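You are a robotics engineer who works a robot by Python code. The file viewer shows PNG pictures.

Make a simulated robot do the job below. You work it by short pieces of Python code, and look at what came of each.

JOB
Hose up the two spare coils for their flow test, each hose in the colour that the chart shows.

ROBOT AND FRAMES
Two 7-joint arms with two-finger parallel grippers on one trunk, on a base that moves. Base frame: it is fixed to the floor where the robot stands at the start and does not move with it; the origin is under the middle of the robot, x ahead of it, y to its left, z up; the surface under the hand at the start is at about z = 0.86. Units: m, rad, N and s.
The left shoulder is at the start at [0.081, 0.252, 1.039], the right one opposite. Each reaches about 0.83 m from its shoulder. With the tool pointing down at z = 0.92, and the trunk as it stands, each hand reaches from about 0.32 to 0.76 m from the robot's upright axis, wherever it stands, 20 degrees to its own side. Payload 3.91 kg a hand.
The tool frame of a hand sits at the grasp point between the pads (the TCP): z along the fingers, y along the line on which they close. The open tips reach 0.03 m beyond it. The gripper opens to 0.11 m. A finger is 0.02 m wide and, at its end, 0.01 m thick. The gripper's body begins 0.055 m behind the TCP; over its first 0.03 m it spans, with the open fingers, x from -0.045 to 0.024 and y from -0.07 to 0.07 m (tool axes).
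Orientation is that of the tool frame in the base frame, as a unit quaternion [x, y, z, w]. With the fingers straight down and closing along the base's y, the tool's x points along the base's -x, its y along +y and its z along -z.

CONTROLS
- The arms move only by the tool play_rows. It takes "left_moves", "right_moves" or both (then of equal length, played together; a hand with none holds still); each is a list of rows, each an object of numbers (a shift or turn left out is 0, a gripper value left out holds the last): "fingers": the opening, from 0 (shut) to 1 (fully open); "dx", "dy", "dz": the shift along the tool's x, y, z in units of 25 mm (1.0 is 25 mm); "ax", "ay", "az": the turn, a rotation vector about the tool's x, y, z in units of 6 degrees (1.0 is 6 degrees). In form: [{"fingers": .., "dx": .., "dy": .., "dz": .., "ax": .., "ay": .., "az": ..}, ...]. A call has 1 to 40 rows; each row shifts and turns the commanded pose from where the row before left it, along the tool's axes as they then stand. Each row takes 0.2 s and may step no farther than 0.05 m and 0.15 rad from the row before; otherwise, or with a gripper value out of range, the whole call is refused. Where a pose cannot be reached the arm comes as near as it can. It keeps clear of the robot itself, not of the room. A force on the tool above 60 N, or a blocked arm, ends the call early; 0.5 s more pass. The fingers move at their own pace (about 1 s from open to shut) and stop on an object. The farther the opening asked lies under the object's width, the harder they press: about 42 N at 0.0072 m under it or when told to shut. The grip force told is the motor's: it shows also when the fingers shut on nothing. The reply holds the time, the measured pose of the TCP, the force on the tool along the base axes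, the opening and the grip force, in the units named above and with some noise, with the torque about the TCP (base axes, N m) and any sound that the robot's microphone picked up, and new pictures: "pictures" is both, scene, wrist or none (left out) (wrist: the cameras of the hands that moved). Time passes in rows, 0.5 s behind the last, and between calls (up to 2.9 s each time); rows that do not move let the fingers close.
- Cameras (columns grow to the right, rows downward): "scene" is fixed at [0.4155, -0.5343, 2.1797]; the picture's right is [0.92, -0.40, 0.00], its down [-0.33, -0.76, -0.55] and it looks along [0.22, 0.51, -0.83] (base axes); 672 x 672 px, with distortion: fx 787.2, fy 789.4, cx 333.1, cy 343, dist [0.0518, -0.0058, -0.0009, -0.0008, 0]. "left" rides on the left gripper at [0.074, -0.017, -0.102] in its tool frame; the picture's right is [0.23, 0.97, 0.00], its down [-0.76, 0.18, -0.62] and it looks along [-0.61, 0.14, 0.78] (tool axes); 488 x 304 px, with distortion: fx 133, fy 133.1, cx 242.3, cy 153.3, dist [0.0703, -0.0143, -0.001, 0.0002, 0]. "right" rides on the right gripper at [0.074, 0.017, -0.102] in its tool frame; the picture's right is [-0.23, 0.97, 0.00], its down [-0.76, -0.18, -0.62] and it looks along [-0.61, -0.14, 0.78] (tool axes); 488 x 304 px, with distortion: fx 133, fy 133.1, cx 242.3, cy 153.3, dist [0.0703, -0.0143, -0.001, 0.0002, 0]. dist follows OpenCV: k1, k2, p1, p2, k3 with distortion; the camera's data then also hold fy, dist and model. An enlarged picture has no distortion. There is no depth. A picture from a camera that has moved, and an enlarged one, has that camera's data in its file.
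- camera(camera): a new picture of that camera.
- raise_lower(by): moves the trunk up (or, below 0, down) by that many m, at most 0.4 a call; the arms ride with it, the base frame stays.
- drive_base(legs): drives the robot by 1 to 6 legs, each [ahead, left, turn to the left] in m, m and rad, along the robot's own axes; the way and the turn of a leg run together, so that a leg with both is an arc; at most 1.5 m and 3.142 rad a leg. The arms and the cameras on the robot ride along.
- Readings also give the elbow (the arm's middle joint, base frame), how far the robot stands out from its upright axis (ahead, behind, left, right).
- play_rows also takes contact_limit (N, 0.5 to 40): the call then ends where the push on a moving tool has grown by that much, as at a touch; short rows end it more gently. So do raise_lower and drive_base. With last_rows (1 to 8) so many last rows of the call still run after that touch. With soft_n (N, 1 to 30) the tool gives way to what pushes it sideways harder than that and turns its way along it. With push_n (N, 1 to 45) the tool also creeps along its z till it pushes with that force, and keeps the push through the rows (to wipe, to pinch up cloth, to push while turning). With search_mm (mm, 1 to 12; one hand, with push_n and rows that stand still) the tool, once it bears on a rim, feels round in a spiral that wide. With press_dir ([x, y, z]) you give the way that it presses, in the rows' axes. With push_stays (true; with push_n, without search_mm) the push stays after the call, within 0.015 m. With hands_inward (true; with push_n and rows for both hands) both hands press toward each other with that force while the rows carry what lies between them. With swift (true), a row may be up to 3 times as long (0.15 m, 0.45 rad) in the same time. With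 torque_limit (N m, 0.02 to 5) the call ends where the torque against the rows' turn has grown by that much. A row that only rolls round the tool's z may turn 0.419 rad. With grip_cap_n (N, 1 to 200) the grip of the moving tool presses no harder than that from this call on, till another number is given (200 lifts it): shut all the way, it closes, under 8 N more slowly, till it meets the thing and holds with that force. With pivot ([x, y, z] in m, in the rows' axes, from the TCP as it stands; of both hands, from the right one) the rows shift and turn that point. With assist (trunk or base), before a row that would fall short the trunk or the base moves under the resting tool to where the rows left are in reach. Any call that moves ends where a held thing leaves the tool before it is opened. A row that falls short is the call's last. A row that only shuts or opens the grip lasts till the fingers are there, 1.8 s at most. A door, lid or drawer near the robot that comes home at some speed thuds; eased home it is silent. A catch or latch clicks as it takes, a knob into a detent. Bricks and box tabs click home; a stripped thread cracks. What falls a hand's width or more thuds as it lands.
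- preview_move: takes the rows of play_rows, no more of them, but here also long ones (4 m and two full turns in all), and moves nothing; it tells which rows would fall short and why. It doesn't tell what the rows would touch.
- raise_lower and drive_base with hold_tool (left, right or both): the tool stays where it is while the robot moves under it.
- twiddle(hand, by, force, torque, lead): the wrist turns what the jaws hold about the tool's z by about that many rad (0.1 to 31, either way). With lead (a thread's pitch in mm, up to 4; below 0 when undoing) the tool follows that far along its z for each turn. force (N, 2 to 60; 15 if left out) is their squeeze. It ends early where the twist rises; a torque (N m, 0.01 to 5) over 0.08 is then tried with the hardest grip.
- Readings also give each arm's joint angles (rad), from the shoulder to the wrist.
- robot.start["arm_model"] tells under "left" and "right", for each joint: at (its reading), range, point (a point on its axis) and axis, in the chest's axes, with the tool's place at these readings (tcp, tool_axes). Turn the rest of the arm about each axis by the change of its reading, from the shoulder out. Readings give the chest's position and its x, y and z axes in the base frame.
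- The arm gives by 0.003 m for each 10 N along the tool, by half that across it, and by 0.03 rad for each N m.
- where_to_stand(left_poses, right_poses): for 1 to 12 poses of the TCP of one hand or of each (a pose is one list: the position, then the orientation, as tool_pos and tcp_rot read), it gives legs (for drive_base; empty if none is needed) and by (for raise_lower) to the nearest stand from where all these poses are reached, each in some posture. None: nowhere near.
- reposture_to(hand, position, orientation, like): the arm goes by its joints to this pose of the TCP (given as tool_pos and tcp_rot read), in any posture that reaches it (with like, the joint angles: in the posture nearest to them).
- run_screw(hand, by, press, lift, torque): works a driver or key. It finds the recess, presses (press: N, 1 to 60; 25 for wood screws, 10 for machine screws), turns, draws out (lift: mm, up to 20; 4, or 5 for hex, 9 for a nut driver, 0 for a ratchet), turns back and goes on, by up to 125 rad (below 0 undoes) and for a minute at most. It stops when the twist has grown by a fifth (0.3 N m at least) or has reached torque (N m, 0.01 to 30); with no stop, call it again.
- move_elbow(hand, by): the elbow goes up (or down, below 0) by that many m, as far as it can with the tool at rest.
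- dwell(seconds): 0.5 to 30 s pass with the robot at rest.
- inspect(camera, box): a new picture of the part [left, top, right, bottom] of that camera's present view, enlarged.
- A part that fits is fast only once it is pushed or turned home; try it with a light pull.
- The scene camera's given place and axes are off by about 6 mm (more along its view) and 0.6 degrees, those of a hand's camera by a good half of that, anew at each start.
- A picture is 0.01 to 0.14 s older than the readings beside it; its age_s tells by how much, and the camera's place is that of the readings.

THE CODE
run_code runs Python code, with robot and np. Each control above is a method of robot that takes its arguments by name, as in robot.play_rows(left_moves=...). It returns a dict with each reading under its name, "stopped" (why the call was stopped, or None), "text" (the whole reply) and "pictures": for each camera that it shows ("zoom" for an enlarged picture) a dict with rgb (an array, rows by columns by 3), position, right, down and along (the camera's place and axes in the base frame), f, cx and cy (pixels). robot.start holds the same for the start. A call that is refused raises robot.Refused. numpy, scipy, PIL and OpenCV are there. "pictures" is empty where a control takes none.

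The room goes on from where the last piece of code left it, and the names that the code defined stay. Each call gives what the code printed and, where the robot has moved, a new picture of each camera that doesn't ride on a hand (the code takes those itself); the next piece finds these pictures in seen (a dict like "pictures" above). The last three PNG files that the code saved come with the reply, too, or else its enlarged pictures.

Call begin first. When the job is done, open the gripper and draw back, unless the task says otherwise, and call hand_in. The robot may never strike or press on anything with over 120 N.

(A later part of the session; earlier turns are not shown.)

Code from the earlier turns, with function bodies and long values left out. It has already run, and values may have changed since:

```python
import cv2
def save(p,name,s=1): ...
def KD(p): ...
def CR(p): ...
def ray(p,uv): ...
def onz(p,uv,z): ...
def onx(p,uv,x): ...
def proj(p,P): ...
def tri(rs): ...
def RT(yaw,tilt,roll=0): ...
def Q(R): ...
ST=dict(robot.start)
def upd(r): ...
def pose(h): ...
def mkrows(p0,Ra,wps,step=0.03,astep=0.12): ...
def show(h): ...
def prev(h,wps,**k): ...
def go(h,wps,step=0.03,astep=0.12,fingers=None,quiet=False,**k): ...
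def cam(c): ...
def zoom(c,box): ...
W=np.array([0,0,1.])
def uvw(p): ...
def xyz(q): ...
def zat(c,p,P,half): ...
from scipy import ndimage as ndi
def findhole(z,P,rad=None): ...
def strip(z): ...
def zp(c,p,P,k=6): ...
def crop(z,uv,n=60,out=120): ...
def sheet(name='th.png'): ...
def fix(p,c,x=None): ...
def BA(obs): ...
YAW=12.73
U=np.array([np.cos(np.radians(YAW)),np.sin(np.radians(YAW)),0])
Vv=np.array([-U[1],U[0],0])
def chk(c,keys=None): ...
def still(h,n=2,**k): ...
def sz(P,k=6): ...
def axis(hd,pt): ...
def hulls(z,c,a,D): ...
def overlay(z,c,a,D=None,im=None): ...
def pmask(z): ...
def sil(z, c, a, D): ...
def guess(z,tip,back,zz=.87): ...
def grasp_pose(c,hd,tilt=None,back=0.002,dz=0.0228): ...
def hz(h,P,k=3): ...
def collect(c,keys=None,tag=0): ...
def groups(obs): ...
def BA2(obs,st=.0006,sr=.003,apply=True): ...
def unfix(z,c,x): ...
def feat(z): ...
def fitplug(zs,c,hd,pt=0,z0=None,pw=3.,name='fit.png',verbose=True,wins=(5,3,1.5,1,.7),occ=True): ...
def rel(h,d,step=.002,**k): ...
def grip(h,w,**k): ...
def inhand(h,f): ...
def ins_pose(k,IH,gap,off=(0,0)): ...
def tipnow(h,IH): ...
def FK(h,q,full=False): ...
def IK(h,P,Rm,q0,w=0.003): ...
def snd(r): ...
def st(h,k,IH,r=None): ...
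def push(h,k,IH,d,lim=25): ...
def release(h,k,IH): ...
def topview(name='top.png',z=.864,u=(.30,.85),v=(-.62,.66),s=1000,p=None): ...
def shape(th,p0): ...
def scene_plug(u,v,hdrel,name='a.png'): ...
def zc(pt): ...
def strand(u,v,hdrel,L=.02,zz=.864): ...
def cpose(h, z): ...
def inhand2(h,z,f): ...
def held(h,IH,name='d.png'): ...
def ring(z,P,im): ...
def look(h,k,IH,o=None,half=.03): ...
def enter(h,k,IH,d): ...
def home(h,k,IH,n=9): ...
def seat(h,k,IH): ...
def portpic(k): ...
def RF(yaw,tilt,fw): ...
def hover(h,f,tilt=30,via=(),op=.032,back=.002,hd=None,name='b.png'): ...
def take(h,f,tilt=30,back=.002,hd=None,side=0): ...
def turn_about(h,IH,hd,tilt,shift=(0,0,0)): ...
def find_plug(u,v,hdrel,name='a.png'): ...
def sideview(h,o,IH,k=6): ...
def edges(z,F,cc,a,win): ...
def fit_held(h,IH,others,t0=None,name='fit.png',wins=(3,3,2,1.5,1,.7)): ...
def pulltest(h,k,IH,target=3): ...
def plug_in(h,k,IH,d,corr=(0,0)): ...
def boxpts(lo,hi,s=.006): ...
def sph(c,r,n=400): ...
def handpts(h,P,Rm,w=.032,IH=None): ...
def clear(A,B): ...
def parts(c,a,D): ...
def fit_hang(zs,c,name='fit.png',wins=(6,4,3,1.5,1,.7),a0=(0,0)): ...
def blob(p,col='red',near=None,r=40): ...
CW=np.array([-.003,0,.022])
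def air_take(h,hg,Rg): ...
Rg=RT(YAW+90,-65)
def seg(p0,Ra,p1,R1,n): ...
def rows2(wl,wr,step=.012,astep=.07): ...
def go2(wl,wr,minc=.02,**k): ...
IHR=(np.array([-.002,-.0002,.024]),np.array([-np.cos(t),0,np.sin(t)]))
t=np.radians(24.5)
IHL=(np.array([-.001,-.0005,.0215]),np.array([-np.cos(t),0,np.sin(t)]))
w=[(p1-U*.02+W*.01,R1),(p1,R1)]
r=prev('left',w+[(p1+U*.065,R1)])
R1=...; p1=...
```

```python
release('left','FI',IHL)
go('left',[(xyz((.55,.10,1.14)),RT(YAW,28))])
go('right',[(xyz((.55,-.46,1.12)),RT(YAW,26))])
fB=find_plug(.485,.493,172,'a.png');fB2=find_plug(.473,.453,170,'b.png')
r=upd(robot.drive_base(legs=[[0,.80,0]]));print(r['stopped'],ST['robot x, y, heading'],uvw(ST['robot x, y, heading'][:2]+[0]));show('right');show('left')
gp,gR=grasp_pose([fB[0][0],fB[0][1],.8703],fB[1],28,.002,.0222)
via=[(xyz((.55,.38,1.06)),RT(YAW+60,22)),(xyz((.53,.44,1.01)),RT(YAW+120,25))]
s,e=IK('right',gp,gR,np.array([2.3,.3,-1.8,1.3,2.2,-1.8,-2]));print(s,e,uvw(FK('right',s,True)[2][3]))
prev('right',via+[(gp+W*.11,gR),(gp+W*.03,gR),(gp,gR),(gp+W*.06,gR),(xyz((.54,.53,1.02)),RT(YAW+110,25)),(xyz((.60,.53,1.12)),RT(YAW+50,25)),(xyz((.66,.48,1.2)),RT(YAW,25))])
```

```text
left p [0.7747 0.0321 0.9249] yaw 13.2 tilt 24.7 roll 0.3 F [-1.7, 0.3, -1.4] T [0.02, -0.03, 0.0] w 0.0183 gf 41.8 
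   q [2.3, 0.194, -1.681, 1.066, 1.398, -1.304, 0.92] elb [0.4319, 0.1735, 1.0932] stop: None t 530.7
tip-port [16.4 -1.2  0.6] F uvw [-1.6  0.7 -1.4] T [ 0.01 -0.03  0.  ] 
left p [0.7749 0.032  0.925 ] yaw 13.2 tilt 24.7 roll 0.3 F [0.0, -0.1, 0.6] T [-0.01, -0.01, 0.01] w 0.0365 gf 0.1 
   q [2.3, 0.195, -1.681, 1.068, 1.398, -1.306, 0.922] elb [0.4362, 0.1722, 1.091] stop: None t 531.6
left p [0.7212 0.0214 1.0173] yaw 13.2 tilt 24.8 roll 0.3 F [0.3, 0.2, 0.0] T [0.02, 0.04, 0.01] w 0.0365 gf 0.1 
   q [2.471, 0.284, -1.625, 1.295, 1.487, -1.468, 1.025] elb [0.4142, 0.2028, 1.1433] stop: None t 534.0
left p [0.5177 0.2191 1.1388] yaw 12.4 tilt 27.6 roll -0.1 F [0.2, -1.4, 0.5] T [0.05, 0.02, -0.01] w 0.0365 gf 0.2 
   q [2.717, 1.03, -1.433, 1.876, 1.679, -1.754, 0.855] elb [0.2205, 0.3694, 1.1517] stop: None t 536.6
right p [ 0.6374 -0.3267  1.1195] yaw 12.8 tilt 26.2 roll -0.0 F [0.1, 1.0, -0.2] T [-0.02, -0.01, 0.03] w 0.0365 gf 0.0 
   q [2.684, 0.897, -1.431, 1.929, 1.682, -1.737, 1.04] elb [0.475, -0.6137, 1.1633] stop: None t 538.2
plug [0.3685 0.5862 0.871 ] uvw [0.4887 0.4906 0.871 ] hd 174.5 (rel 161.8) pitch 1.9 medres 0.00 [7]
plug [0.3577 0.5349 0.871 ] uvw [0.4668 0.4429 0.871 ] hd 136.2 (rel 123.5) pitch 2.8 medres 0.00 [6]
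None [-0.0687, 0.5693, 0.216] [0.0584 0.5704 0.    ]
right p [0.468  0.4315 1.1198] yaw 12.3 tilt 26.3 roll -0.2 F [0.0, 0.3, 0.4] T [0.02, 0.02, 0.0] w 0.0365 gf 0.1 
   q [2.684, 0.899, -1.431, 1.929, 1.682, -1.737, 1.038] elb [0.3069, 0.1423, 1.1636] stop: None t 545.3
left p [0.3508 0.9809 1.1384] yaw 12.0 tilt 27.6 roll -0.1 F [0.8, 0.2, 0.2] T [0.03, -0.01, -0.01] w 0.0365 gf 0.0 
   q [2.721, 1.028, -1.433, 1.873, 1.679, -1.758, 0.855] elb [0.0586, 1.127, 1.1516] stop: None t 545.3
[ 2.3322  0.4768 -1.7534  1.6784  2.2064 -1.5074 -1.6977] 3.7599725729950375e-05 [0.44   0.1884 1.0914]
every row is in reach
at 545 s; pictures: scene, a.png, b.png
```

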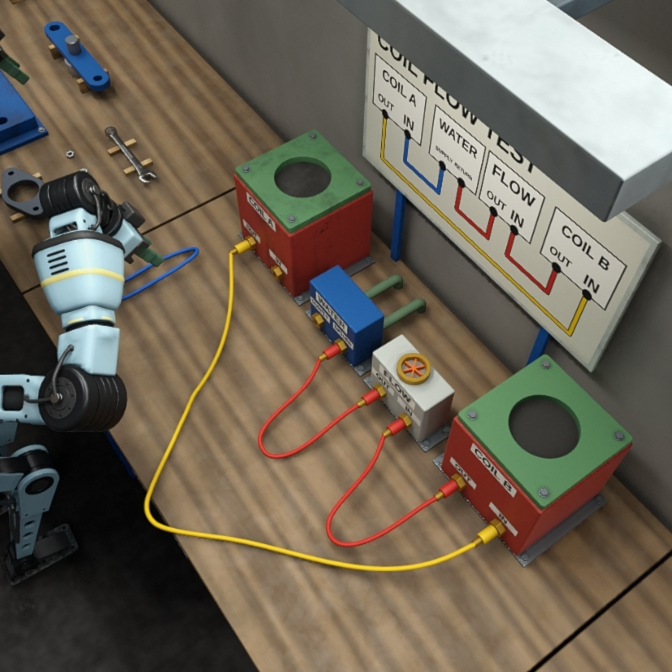

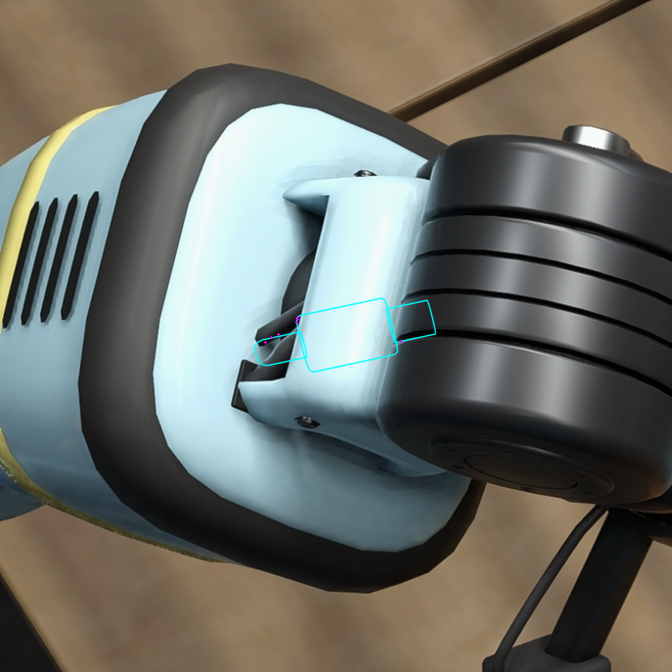

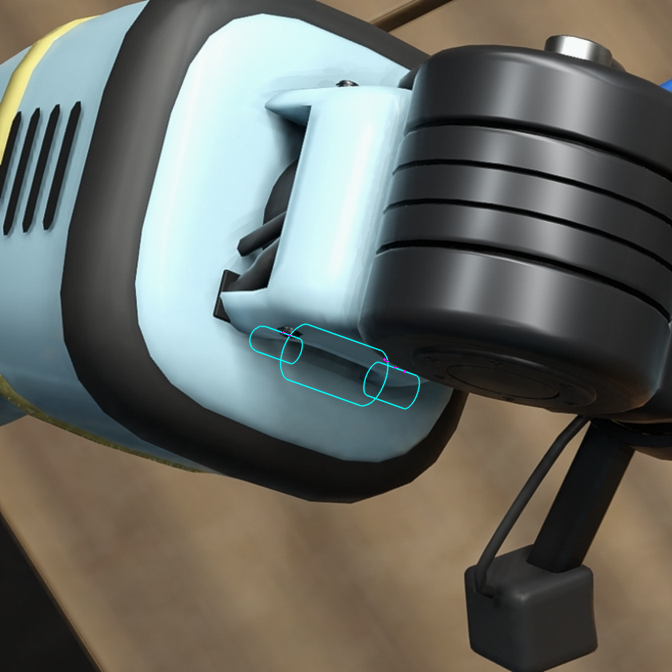

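```python
c=xyz((.484,.490,.871));gp,gR=grasp_pose([c[0],c[1],.8703],YAW+168,28,.002,.0222)
w=via+[(gp+W*.11,gR),(gp+W*.06,gR)]
r=prev('right',w+[(gp,gR)])
if 'every row' in r['text']:
    go('right',w,fingers=.031/.11);still('right')
    z=hz('right',c,3);save(z,'a.png',2)
    fB=fitplug([z],c,YAW+168,4,z0=.871,name='b.png',pw=8,wins=(8,6,4,3,1.5,1,.7))
```

```text
every row is in reach
right p [0.3773 0.586  0.9524] yaw -179.1 tilt 28.0 roll -0.1 F [-0.3, 0.2, -0.2] T [0.05, 0.04, 0.0] w 0.0314 gf 0.1 
   q [2.251, 0.45, -1.485, 1.641, 2.162, -1.758, -1.665] elb [0.3897, 0.2914, 1.0763] stop: None t 551.5
plug [0.3679 0.5809 0.8711] uvw [0.4868 0.4855 0.8711] hd 181.7 (rel 169.0) pitch -13.4 medres 0.10 [37]
at 552 s; pictures: scene, a.png, b.png
```

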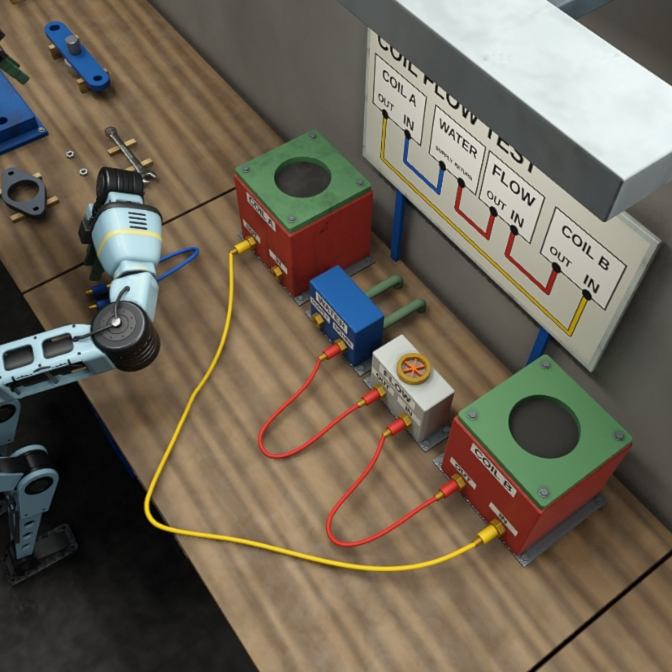

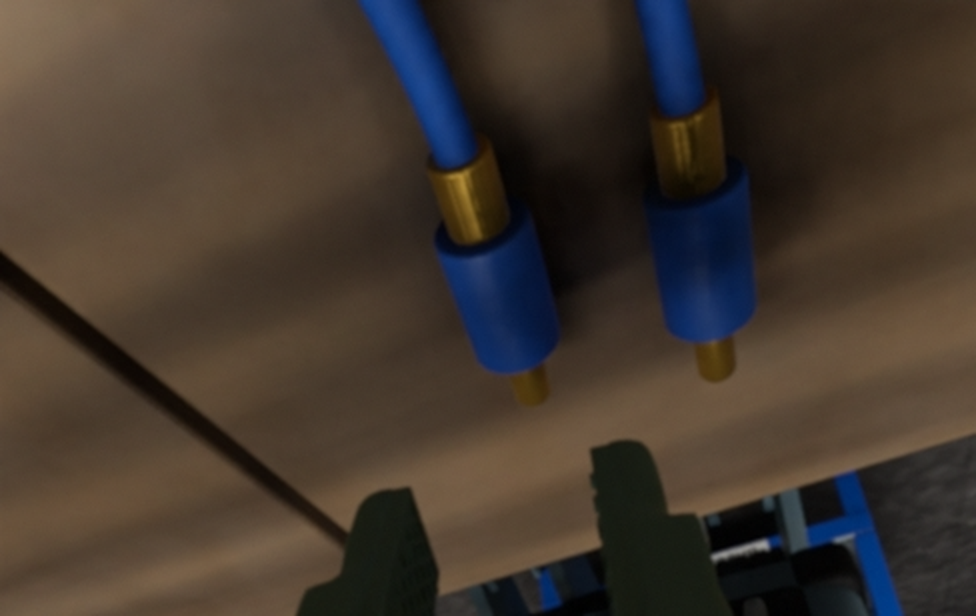

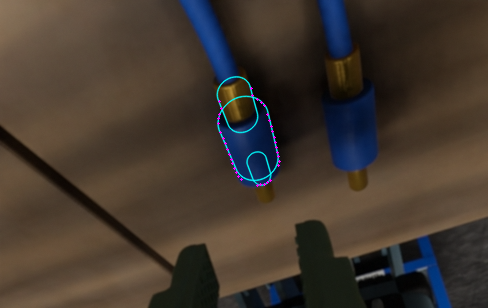

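```python
def feat(z):
    im=cv2.GaussianBlur(z['rgb'],(0,0),1.0).astype(float);mx=im.max(2);mn=im.min(2)
    f=(mx-mn)/(mx+12.)
    green=(im[...,1]>=im[...,0])&(im[...,1]>im[...,2]*0.95)
    f[green]=0.2
    return cv2.GaussianBlur(f,(0,0),0.7),ndi.binary_dilation(green,iterations=2)
pt0=12;T_=onz(z,(531/2,396/2),zc(pt0)+.029*np.sin(np.radians(pt0)));B_=onz(z,(462/2,158/2),zc(pt0)-.029*np.sin(np.radians(pt0)));print(np.linalg.norm(T_-B_))
d=T_-B_;fB=fitplug([z],(T_+B_)/2,np.degrees(np.arctan2(d[1],d[0]))%360,pt0,z0=zc(pt0),name='a.png',pw=8,wins=(2,1.5,1,.7))
gp,gR=grasp_pose([fB[0][0],fB[0][1],.8703],fB[1],33,0,.0222)
go('right',[(gp+W*.032,gR)],step=.01);still('right')
z=hz('right',fB[0],4);fB2=fitplug([z],fB[0],fB[1],fB[2],z0=zc(fB[2]),name='b.png',pw=8,wins=(3,2,1.5,1,.7))
```

```text
0.05405670925435183
plug [0.3672 0.5807 0.8728] uvw [0.4862 0.4855 0.8728] hd 183.1 (rel 170.3) pitch 4.1 medres 0.15 [45]
right p [0.3811 0.5801 0.9256] yaw -177.0 tilt 33.2 roll 0.1 F [0.1, 1.2, 0.9] T [0.02, 0.01, 0.01] w 0.0314 gf 0.0 
   q [2.178, 0.44, -1.496, 1.59, 2.169, -1.785, -1.74] elb [0.3898, 0.2958, 1.0555] stop: None t 552.9
plug [0.3653 0.5813 0.8707] uvw [0.4844 0.4865 0.8707] hd 183.7 (rel 171.0) pitch 6.7 medres 0.09 [43]
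at 553 s; pictures: scene, a.png, b.png
```

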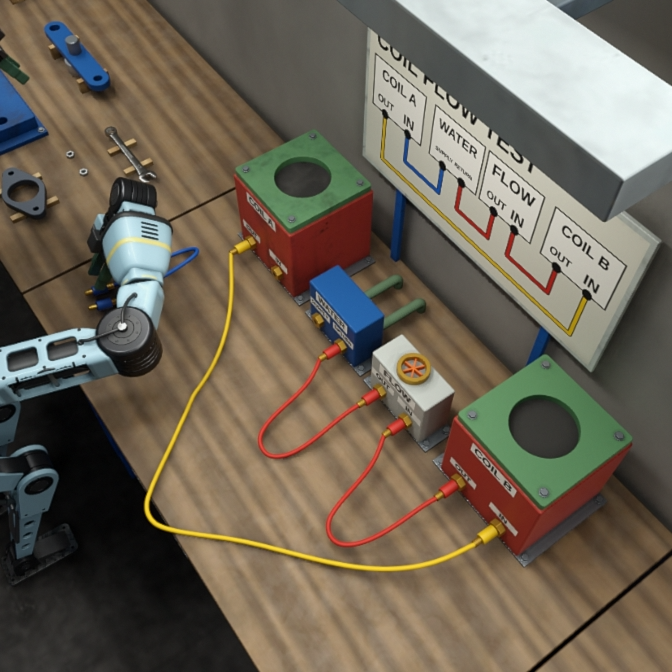

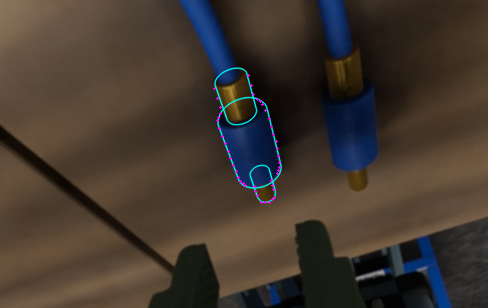

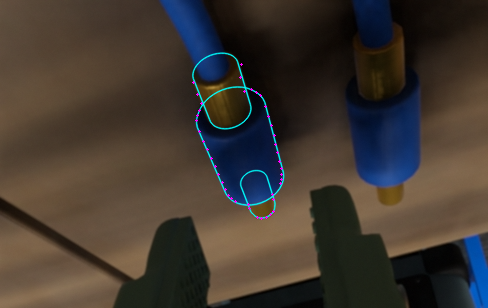

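```python
fitplug.__defaults__=(0,None,3.,'fit.png',True,(3,2,1.5,1,.7),True)
IHR=take('right',(np.array([fB2[0][0],fB2[0][1],zc(6)]),fB2[1],6),32,back=.001)
```

```text
right p [0.3816 0.5813 0.9017] yaw -176.6 tilt 32.0 roll -0.0 F [-0.5, -0.6, 0.0] T [-0.03, 0.02, -0.02] w 0.0314 gf 0.0 
   q [2.183, 0.442, -1.539, 1.604, 2.143, -1.742, -1.766] elb [0.3946, 0.2918, 1.0488] stop: None t 555.4
right p [0.3802 0.5824 0.8909] yaw -176.6 tilt 32.0 roll -0.0 F [0.9, 0.5, -0.1] T [0.01, -0.02, -0.03] w 0.0314 gf 0.1 
   q [2.162, 0.442, -1.545, 1.606, 2.122, -1.73, -1.772] elb [0.3944, 0.2921, 1.0436] stop: stopped in row 7 (right hand): the force on the tool changed by as much as was asked; the commanded pose now lies on the row's line, as far along as the tool got t 557.7
plug [0.365  0.5814 0.8702] uvw [0.4841 0.4867 0.8702] hd 182.9 (rel 170.1) pitch 2.1 medres 0.23 [35]
in hand c [-0.004  -0.0005  0.0263] tilt needed 29.7, side -0.6 cam-reading [ 1.9 -0.9 -0.5]
right p [0.3802 0.5824 0.8909] yaw -176.6 tilt 32.0 roll -0.0 F [0.2, -0.7, -0.5] T [0.01, -0.01, -0.02] w 0.0181 gf 41.9 
   q [2.162, 0.442, -1.545, 1.606, 2.122, -1.73, -1.772] elb [0.3944, 0.2921, 1.0436] stop: None t 559.1
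at 559 s; pictures: scene, c.png, d.png
```

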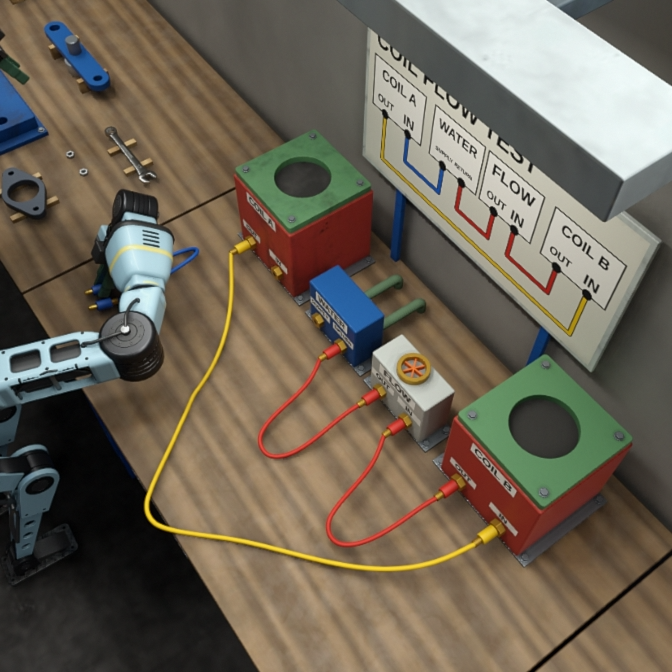

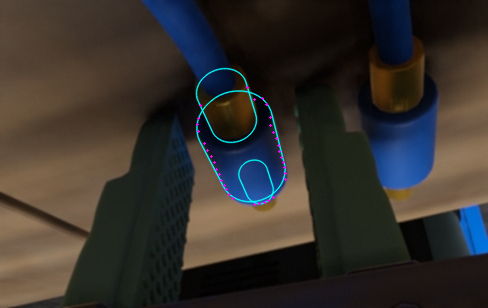

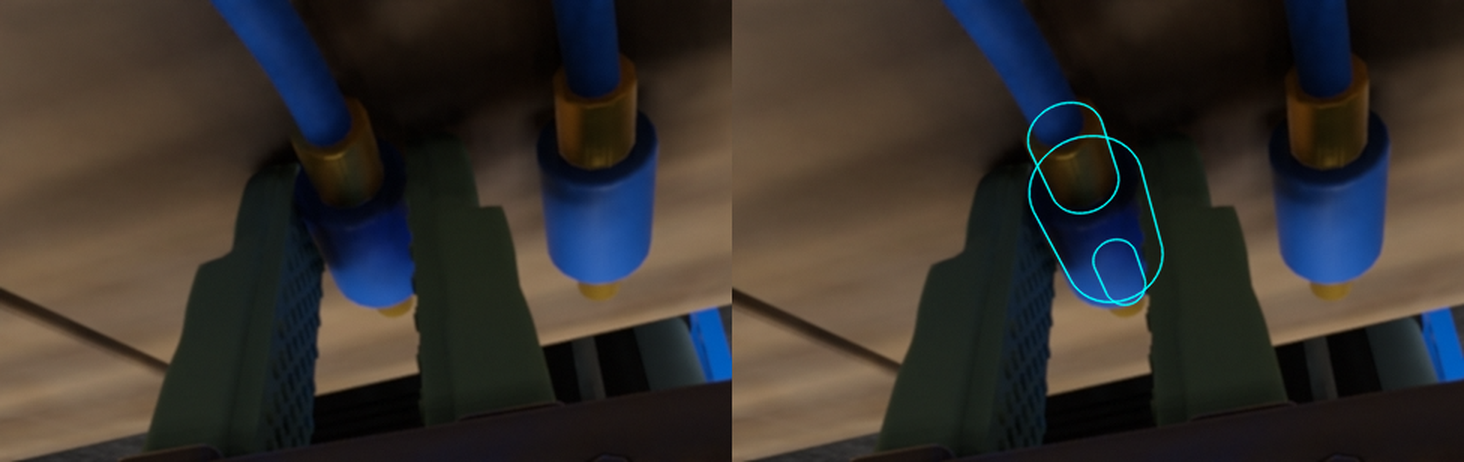

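```python
t=np.radians(26);IHR=(np.array([-.003,-.0002,.0255]),np.array([-np.cos(t),0,np.sin(t)]))
p,Rm=pose('right')
w=[(p+W*.06,None),(xyz((.53,.53,1.03)),RT(YAW+135,25)),(xyz((.56,.55,1.10)),RT(YAW+95,25))]
w2=[(xyz((.61,.53,1.16)),RT(YAW+50,25)),(xyz((.66,.48,1.2)),RT(YAW,25))]
r=prev('right',w+w2)
if 'every row' in r['text']:
    go('right',w,step=.01,astep=.06);still('right',3);save(cam('scene'),'a.png');save(cam('right'),'b.png',2)
```

```text
every row is in reach
right p [0.4253 0.6587 1.1004] yaw 108.2 tilt 25.1 roll -0.1 F [-0.4, -0.3, -1.6] T [0.08, 0.02, -0.01] w 0.0185 gf 41.6 
   q [2.634, 0.398, -1.539, 1.477, 2.217, -1.436, -0.524] elb [0.3619, 0.2997, 1.1826] stop: None t 565.6
at 567 s; pictures: scene, a.png, b.png
```

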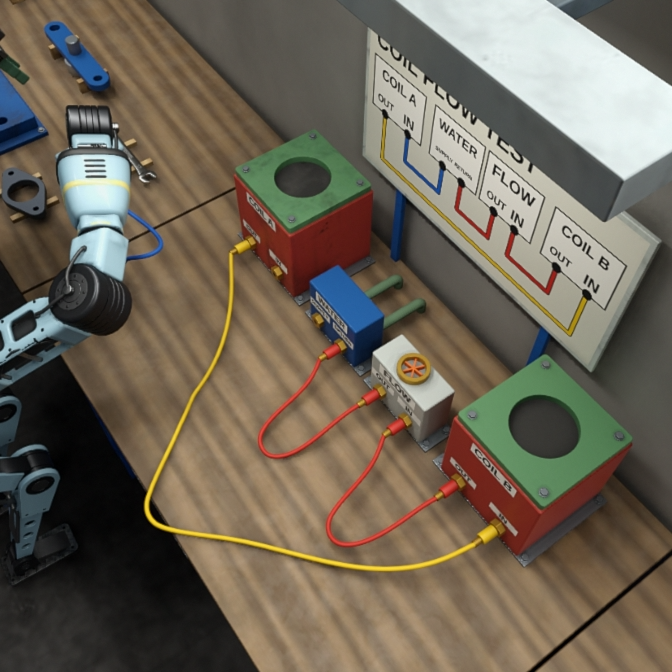

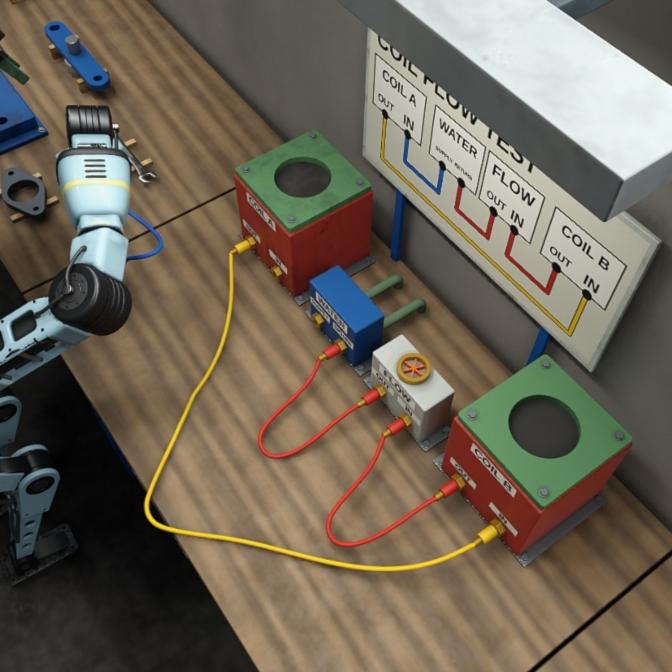

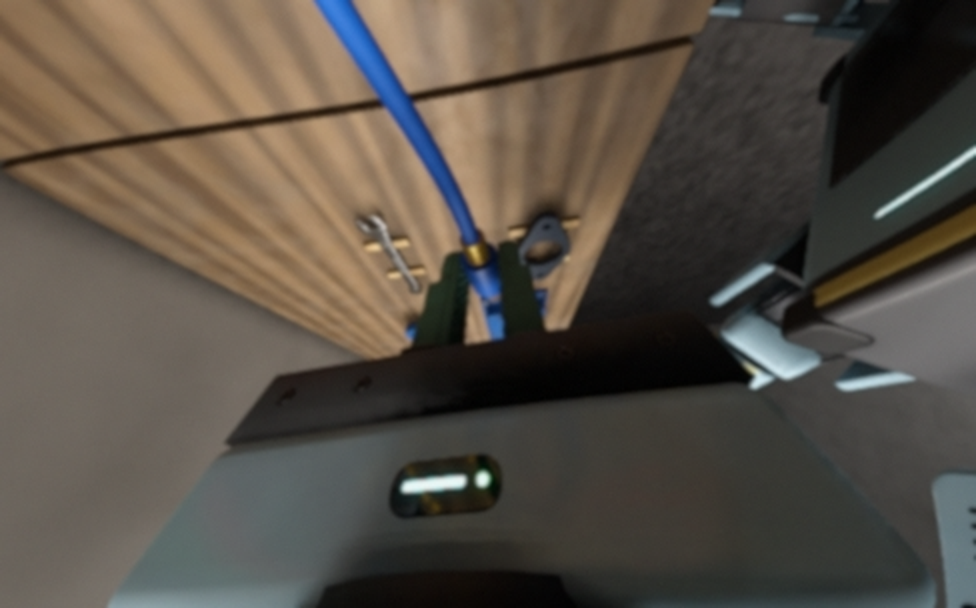

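```python
go('right',[(xyz((.61,.53,1.17)),RT(YAW+50,25)),(xyz((.66,.45,1.2)),RT(YAW,25))],step=.01,astep=.06)
r=upd(robot.drive_base(legs=[[0,-.365,0]]));print(r['stopped'],ST['robot x, y, heading'],uvw(ST['robot x, y, heading'][:2]+[0]));show('right');show('left')
vb=uvw(pose('right')[0])[1];print(vb)
w=[(xyz((.58,vb+.39,1.08)),RT(YAW+50,5)),(xyz((.58,vb+.33,1.06)),RT(YAW+90,-30)),(xyz((.58,vb+.22,1.03)),RT(YAW+90,-65))]
r=prev('left',w+[(xyz((.58,vb+.02,1.0)),None)])
if 'every row' in r['text']:
    go('left',w,fingers=.045/.11);still('left',6)
    pl=fix(cam('left'),'left');save(pl,'a.png',2)
```

```text
right p [0.5466 0.5843 1.2003] yaw 12.7 tilt 25.1 roll -0.0 F [0.4, 0.1, -1.6] T [0.0, -0.09, 0.01] w 0.0185 gf 41.8 
   q [2.779, 0.3, -1.534, 1.136, 1.693, -1.724, 0.84] elb [0.3389, 0.3266, 1.2316] stop: None t 573.1
None [0.0065, 0.1979, 0.216] [0.0499 0.1916 0.    ]
right p [0.625  0.2157 1.2007] yaw 12.7 tilt 25.1 roll -0.4 F [0.3, -0.3, -1.0] T [0.01, -0.05, 0.03] w 0.0185 gf 42.6 
   q [2.779, 0.3, -1.534, 1.134, 1.695, -1.726, 0.834] elb [0.4197, -0.0429, 1.2309] stop: None t 577.1
left p [0.4319 0.6107 1.1393] yaw 11.8 tilt 27.6 roll -0.1 F [-0.1, -0.5, 0.6] T [0.02, 0.0, -0.01] w 0.0365 gf 0.0 
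   q [2.726, 1.025, -1.429, 1.868, 1.681, -1.763, 0.855] elb [0.1414, 0.7638, 1.1514] stop: None t 577.1
0.07267484099548846
every row is in reach
left p [0.5006 0.415  1.0299] yaw 103.1 tilt -64.9 roll 0.2 F [0.1, -0.3, -0.4] T [-0.03, -0.01, 0.02] w 0.0455 gf 0.0 
   q [2.154, 0.895, -1.367, 1.784, 2.402, -0.909, 2.271] elb [0.2094, 0.7509, 1.0481] stop: None t 583.0
at 584 s; pictures: scene, a.png
```

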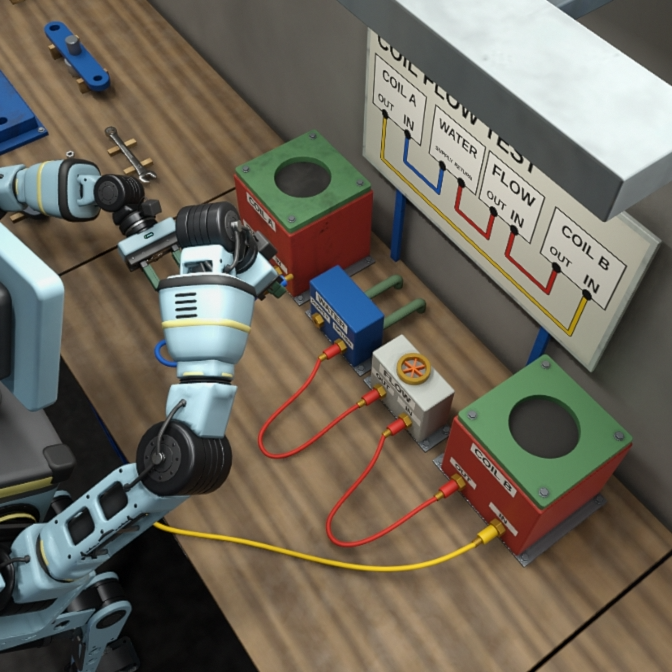

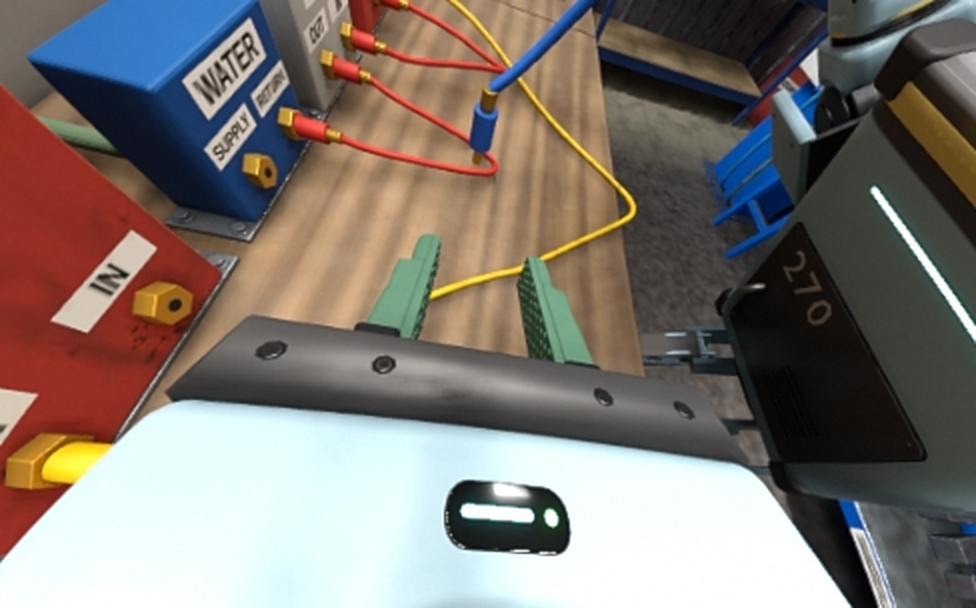

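```python
uv1,_=blob(pl,'blue',(242,66),14);o,d=ray(pl,uv1);c0=o+d*((.11-o@Vv)/(d@Vv));print(uv1,uvw(c0))
z1=hz('left',c0,5)
go('left',[(xyz((.63,vb+.19,1.035)),None)]);still('left',3)
pl2=fix(cam('left'),'left');uv2,_=blob(pl2,'blue',proj(pl2,c0),20);c1,e=tri([ray(pl,uv1),ray(pl2,uv2)]);print(uv2,uvw(c1),e)
z2=hz('left',c1,4)
hg=fit_hang([z1,z2],c1,'c.png')
if np.linalg.norm(hg[0]-c1)<.02 and hg[1][2]<-.98: IHL=air_take('left',hg,Rg)
```

```text
[240.8485  65.1212] [0.5921 0.11   0.9908]
left p [0.5573 0.3954 1.0343] yaw 103.0 tilt -65.0 roll 0.3 F [0.5, 0.7, 0.7] T [0.02, 0.01, -0.02] w 0.0455 gf 0.0 
   q [2.157, 0.717, -1.356, 1.555, 2.388, -0.962, 2.241] elb [0.2597, 0.7127, 1.0492] stop: None t 585.4
[266.1   88.65] [0.5925 0.1189 0.9958] [0.0003735686883884391, 0.00037356868838852957]
hang [0.5901 0.1035 0.988 ] axis [ 0.0154  0.1271 -0.9918] offs [ 0.0016 -0.0002  0.0007 -0.0016  0.0002 -0.0007] res 0.21 [47, 47]
left p [0.5411 0.2825 1.0184] yaw 102.5 tilt -65.1 roll -0.1 F [0.4, 0.6, 0.3] T [0.01, 0.02, 0.04] w 0.0455 gf 0.1 
   q [2.196, 0.555, -1.456, 1.677, 2.251, -0.709, 2.438] elb [0.2953, 0.6716, 1.057] stop: None t 588.5
hang [0.59   0.1078 0.9875] axis [ 0.0193  0.1137 -0.9933] offs [ 0.  0. -0.] res 0.20 [42]
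move [ 0.001  -0.0285 -0.0207]
left p [0.5482 0.2556 0.9969] yaw 102.3 tilt -65.2 roll -0.1 F [-0.5, -0.2, 0.0] T [0.01, 0.02, 0.03] w 0.0455 gf 0.1 
   q [2.201, 0.489, -1.513, 1.653, 2.244, -0.639, 2.435] elb [0.3082, 0.6535, 1.0542] stop: None t 591.1
hang [0.5905 0.1123 0.9904] axis [ 0.0155  0.0545 -0.9984] offs [-0.  0.  0.] res 0.06 [31]
in hand [-0.0007 -0.0008  0.0162] [-0.9302 -0.0132  0.3669]
at 592 s; pictures: scene, c.png, a.png, b.png
```

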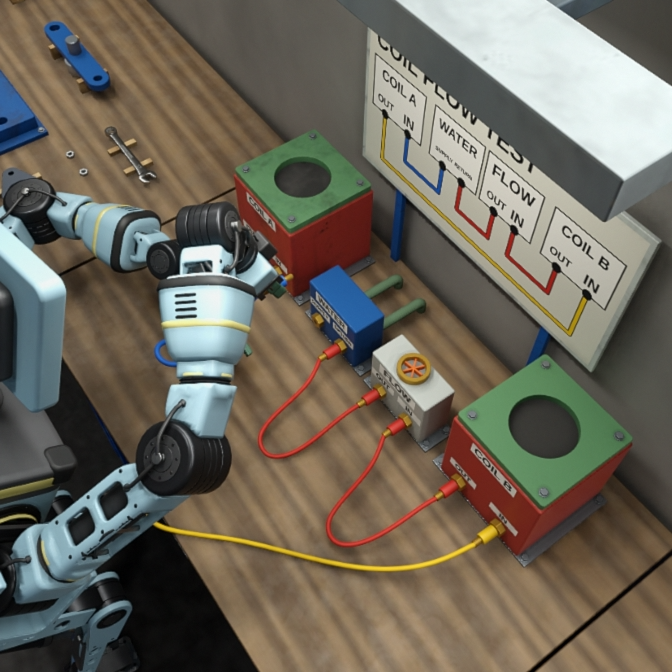

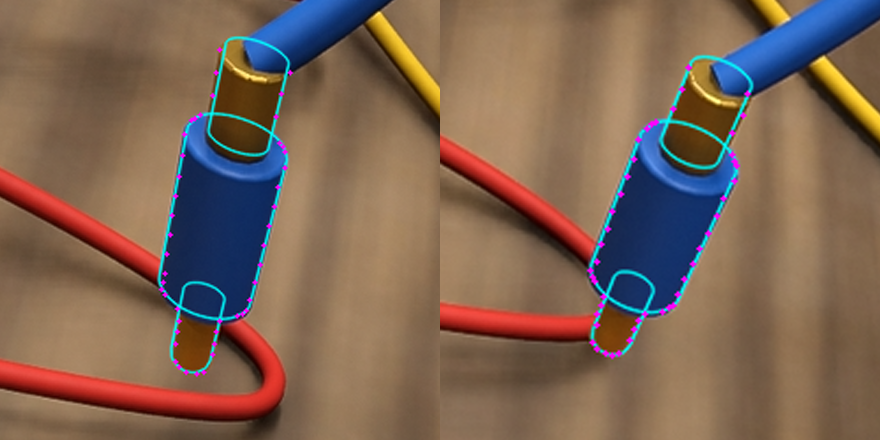

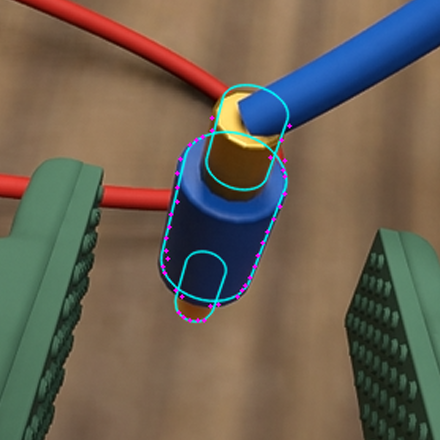

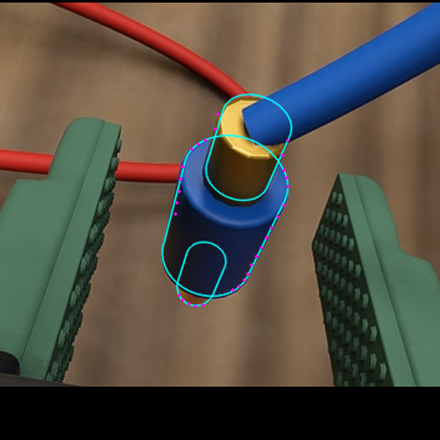

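```python
feat_red=feat
def feat(z):
    im=cv2.GaussianBlur(z['rgb'],(0,0),1.0).astype(float);R_,G,B=im[...,0],im[...,1],im[...,2]
    f=np.abs((B-R_)/(B+R_+12)+.25);green=(G>=R_)&(G>B*0.95);f[green]=0
    return cv2.GaussianBlur(f,(0,0),0.7),ndi.binary_dilation(green,iterations=2)
def remeasure():
    p,Rm=pose('left');c=p+Rm@IHL[0];z=hz('left',c,4);pc,Rc_=cpose('left',z);g=fit_hang([z],pc+Rc_@IHL[0],'b.png',wins=(2,2,1.5,1,.7));cc=Rc_.T@(g[0]-pc);a=Rc_.T@g[1];print('in hand',cc,a);return cc,a
IHL=remeasure()
d=pose('left')[1]@(IHL[0]-CW);print(uvw(d))
if np.linalg.norm(d)<.015:
    rel('left',d,step=.004);still('left');IHL=(CW.copy(),IHL[1]);IHL=remeasure()
```

```text
hang [0.5905 0.113  0.9924] axis [-0.019  -0.033  -0.9993] offs [ 0. -0. -0.] res 0.10 [37]
in hand [ 0.0007 -0.0009  0.0147] [-0.8943  0.0207  0.447 ]
[0.0009 0.005  0.0064]
left p [0.5481 0.2597 1.0024] yaw 102.4 tilt -65.0 roll -0.2 F [0.1, -1.0, 0.3] T [0.0, 0.01, 0.01] w 0.0455 gf 0.1 
   q [2.206, 0.501, -1.503, 1.651, 2.253, -0.656, 2.433] elb [0.3069, 0.6588, 1.0558] stop: None t 592.5
hang [0.5899 0.1127 0.9919] axis [-0.0145 -0.0265 -0.9995] offs [ 0. -0. -0.] res 0.14 [37]
in hand [-0.0026  0.0005  0.0225] [-0.8963  0.0166  0.4431]
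at 593 s; pictures: scene, b.png
```

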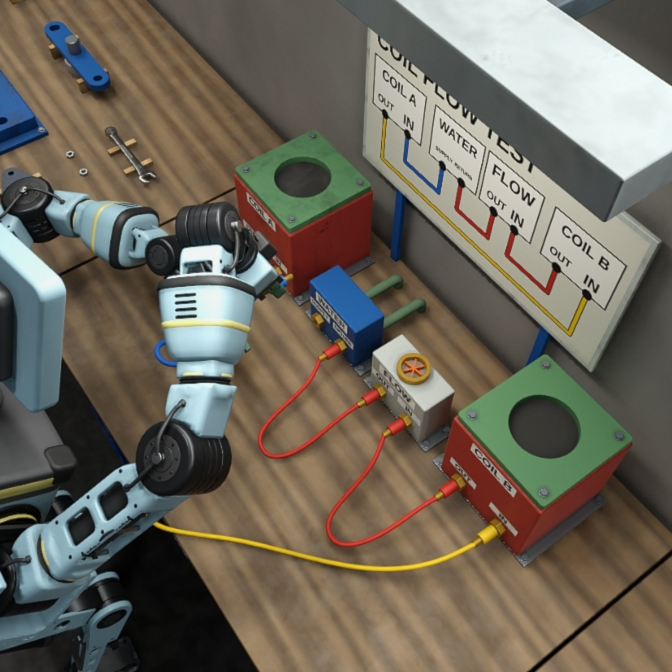

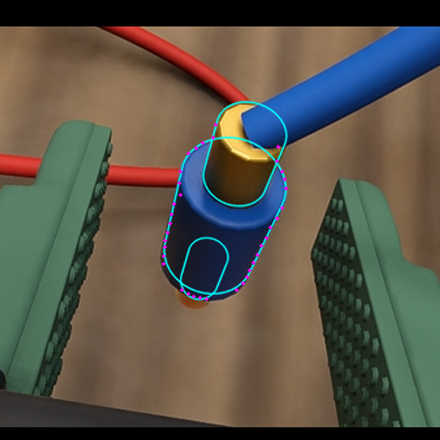

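```python
grip('left',0,grip_cap_n=200)
t=np.radians(25);IHL=(np.array([-.0026,-.0005,.022]),np.array([-np.cos(t),0,np.sin(t)]))
o_=.423
wl=[(xyz((.60,-.16+o_,1.02)),Rg),(xyz((.62,-.11+o_,1.02)),RT(YAW+60,-15)),(xyz((.63,-.10+o_,1.0)),RT(YAW+5,20)),(xyz((.64,-.11+o_,.975)),RT(YAW-35,25))]
wr=[(xyz((.65,-.35+o_,1.14)),RT(YAW,25)),(xyz((.65,-.35+o_,1.06)),RT(YAW,25)),(xyz((.65,-.34+o_,1.0)),RT(YAW+10,25)),(xyz((.64,-.32+o_,.965)),RT(YAW+25,25))]
ok=go2(wl,wr)
if ok:
    still('left');still('right')
    IHR2=fit_held('right',IHR,['left'],name='a.png')
    IHL2=fit_held('left',IHL,['right'],name='b.png')
```

```text
left p [0.5481 0.2594 1.0024] yaw 102.4 tilt -65.0 roll -0.2 F [0.6, -1.0, -0.1] T [0.01, 0.02, 0.03] w 0.0181 gf 42.0 
   q [2.206, 0.499, -1.503, 1.651, 2.253, -0.656, 2.433] elb [0.3069, 0.6588, 1.0558] stop: None t 594.2
every row is in reach
every row is in reach
clearance [0.109, 0.114, 0.126, 0.142, 0.162, 0.146, 0.132, 0.119, 0.107, 0.097, 0.094, 0.097, 0.099, 0.099, 0.1, 0.091, 0.084, 0.078, 0.075, 0.073]
left p [0.5553 0.4451 0.9759] yaw -22.1 tilt 25.2 roll -0.2 F [-0.4, -1.2, 0.3] T [-0.02, 0.0, 0.03] w 0.0181 gf 41.5 
   q [2.417, 0.651, -1.606, 1.742, 1.587, -1.271, 0.522] elb [0.2641, 0.6929, 1.1153] stop: None t 606.5
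right p [0.6012 0.2434 0.9665] yaw 37.7 tilt 25.1 roll 0.1 F [0.2, 1.3, -1.1] T [0.03, -0.04, -0.14] w 0.0183 gf 41.9 
   q [2.416, 0.524, -1.627, 1.716, 1.503, -1.29, 0.78] elb [0.4544, -0.1062, 1.1182] stop: None t 606.5
right in hand [-0.0026 -0.0013  0.0273] tilt 24.8 offs [ 0.0003 -0.0036  0.0023] res 0.13 [15, 31]
left in hand [-0.0046  0.0003  0.025 ] tilt 24.9 offs [-0.0032  0.003   0.0037] res 0.17 [15, 31]
at 608 s; pictures: scene, a.png, b.png
```

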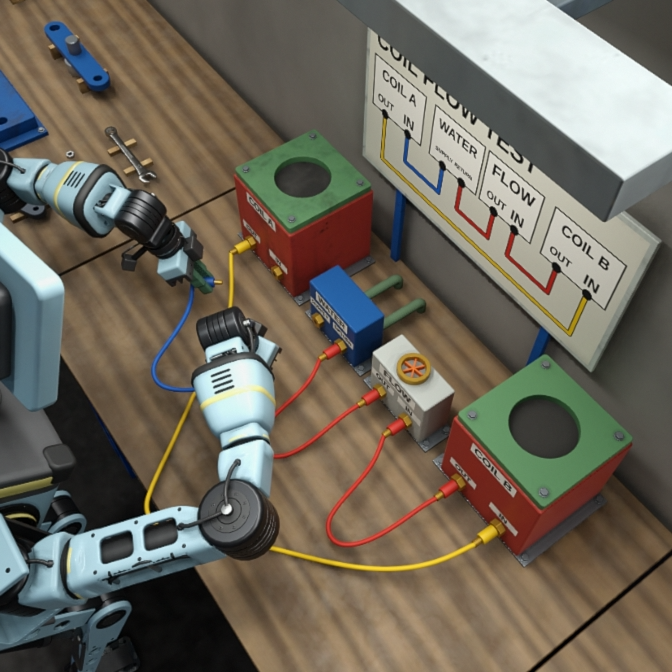

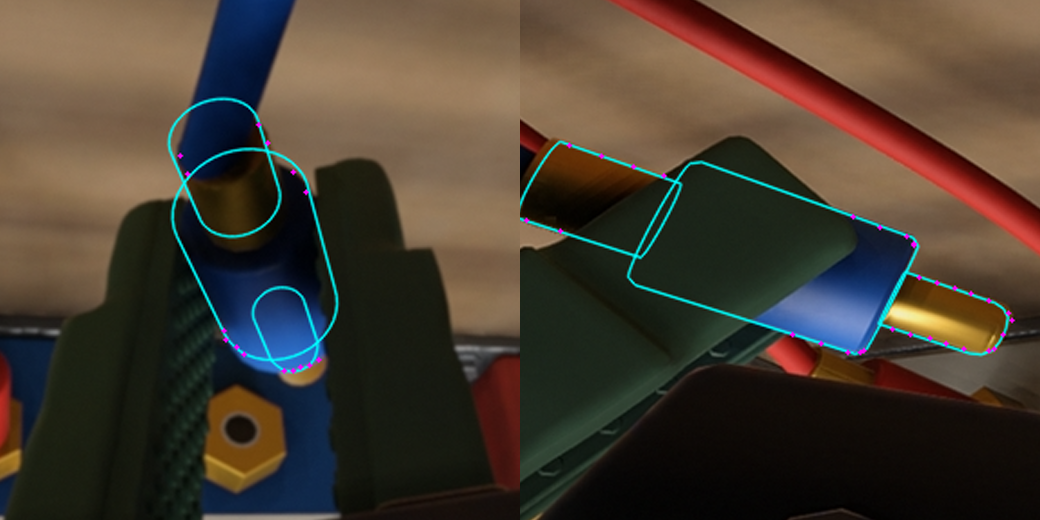

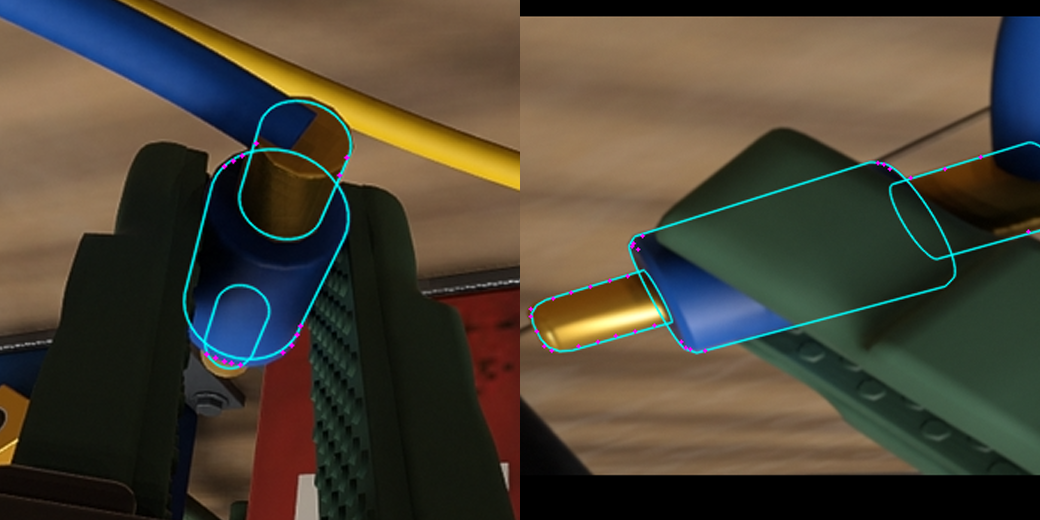

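```python
t=np.radians(24.8);a_=np.array([-np.cos(t),0,np.sin(t)])
IHR=(np.array([-.0033,-.0002,.0232]),a_);IHL=(np.array([-.0015,-.0005,.0195]),a_)
p1,R1=ins_pose('WS',IHR,.035)
ok=go2([(xyz((.66,.323,.97)),RT(YAW-20,25)),(xyz((.68,.323,.97)),RT(YAW-15,25))],[(p1-U*.03+W*.01,R1),(p1,R1)])
if ok:
    p1,R1=ins_pose('WS',IHR,.012,(-.001,0))
    go('right',[(p1,R1)],step=.005,contact_limit=4);still('right');show('right')
    zs=look('right','WS',IHR,'left')
```

```text
every row is in reach
every row is in reach
clearance [0.066, 0.061, 0.056, 0.05, 0.043, 0.043, 0.044, 0.044, 0.045, 0.045]
left p [0.5923 0.4677 0.9698] yaw -2.2 tilt 25.0 roll 0.0 F [-1.6, -0.2, -0.4] T [-0.02, -0.01, 0.01] w 0.0181 gf 41.9 
   q [2.409, 0.571, -1.655, 1.609, 1.48, -1.312, 0.815] elb [0.2823, 0.6734, 1.1233] stop: None t 610.1
right p [0.6611 0.2889 0.9241] yaw 13.1 tilt 24.8 roll 0.2 F [-1.1, 0.4, -1.3] T [-0.02, -0.05, -0.06] w 0.0183 gf 41.5 
   q [2.33, 0.257, -1.696, 1.349, 1.375, -1.33, 1.115] elb [0.4695, -0.0156, 1.1008] stop: None t 610.1
right p [0.6811 0.2964 0.9256] yaw 12.4 tilt 25.2 roll -0.2 F [0.3, 0.9, -0.6] T [0.0, -0.06, -0.06] w 0.0183 gf 41.8 
   q [2.314, 0.206, -1.688, 1.223, 1.374, -1.325, 1.051] elb [0.4668, 0.003, 1.0998] stop: None t 611.7
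right p [0.6812 0.2962 0.9254] yaw 12.4 tilt 25.2 roll -0.3 F [0.5, 0.8, 0.3] T [0.04, -0.05, -0.06] w 0.0183 gf 42.3 
   q [2.314, 0.208, -1.688, 1.223, 1.374, -1.323, 1.052] elb [0.4668, 0.003, 1.0998] stop: None t 612.2
tip-port reading [-13.4   0.    0.7] by cam place [-12.5  -1.1   0.5]
at 612 s; pictures: scene, look.png
```

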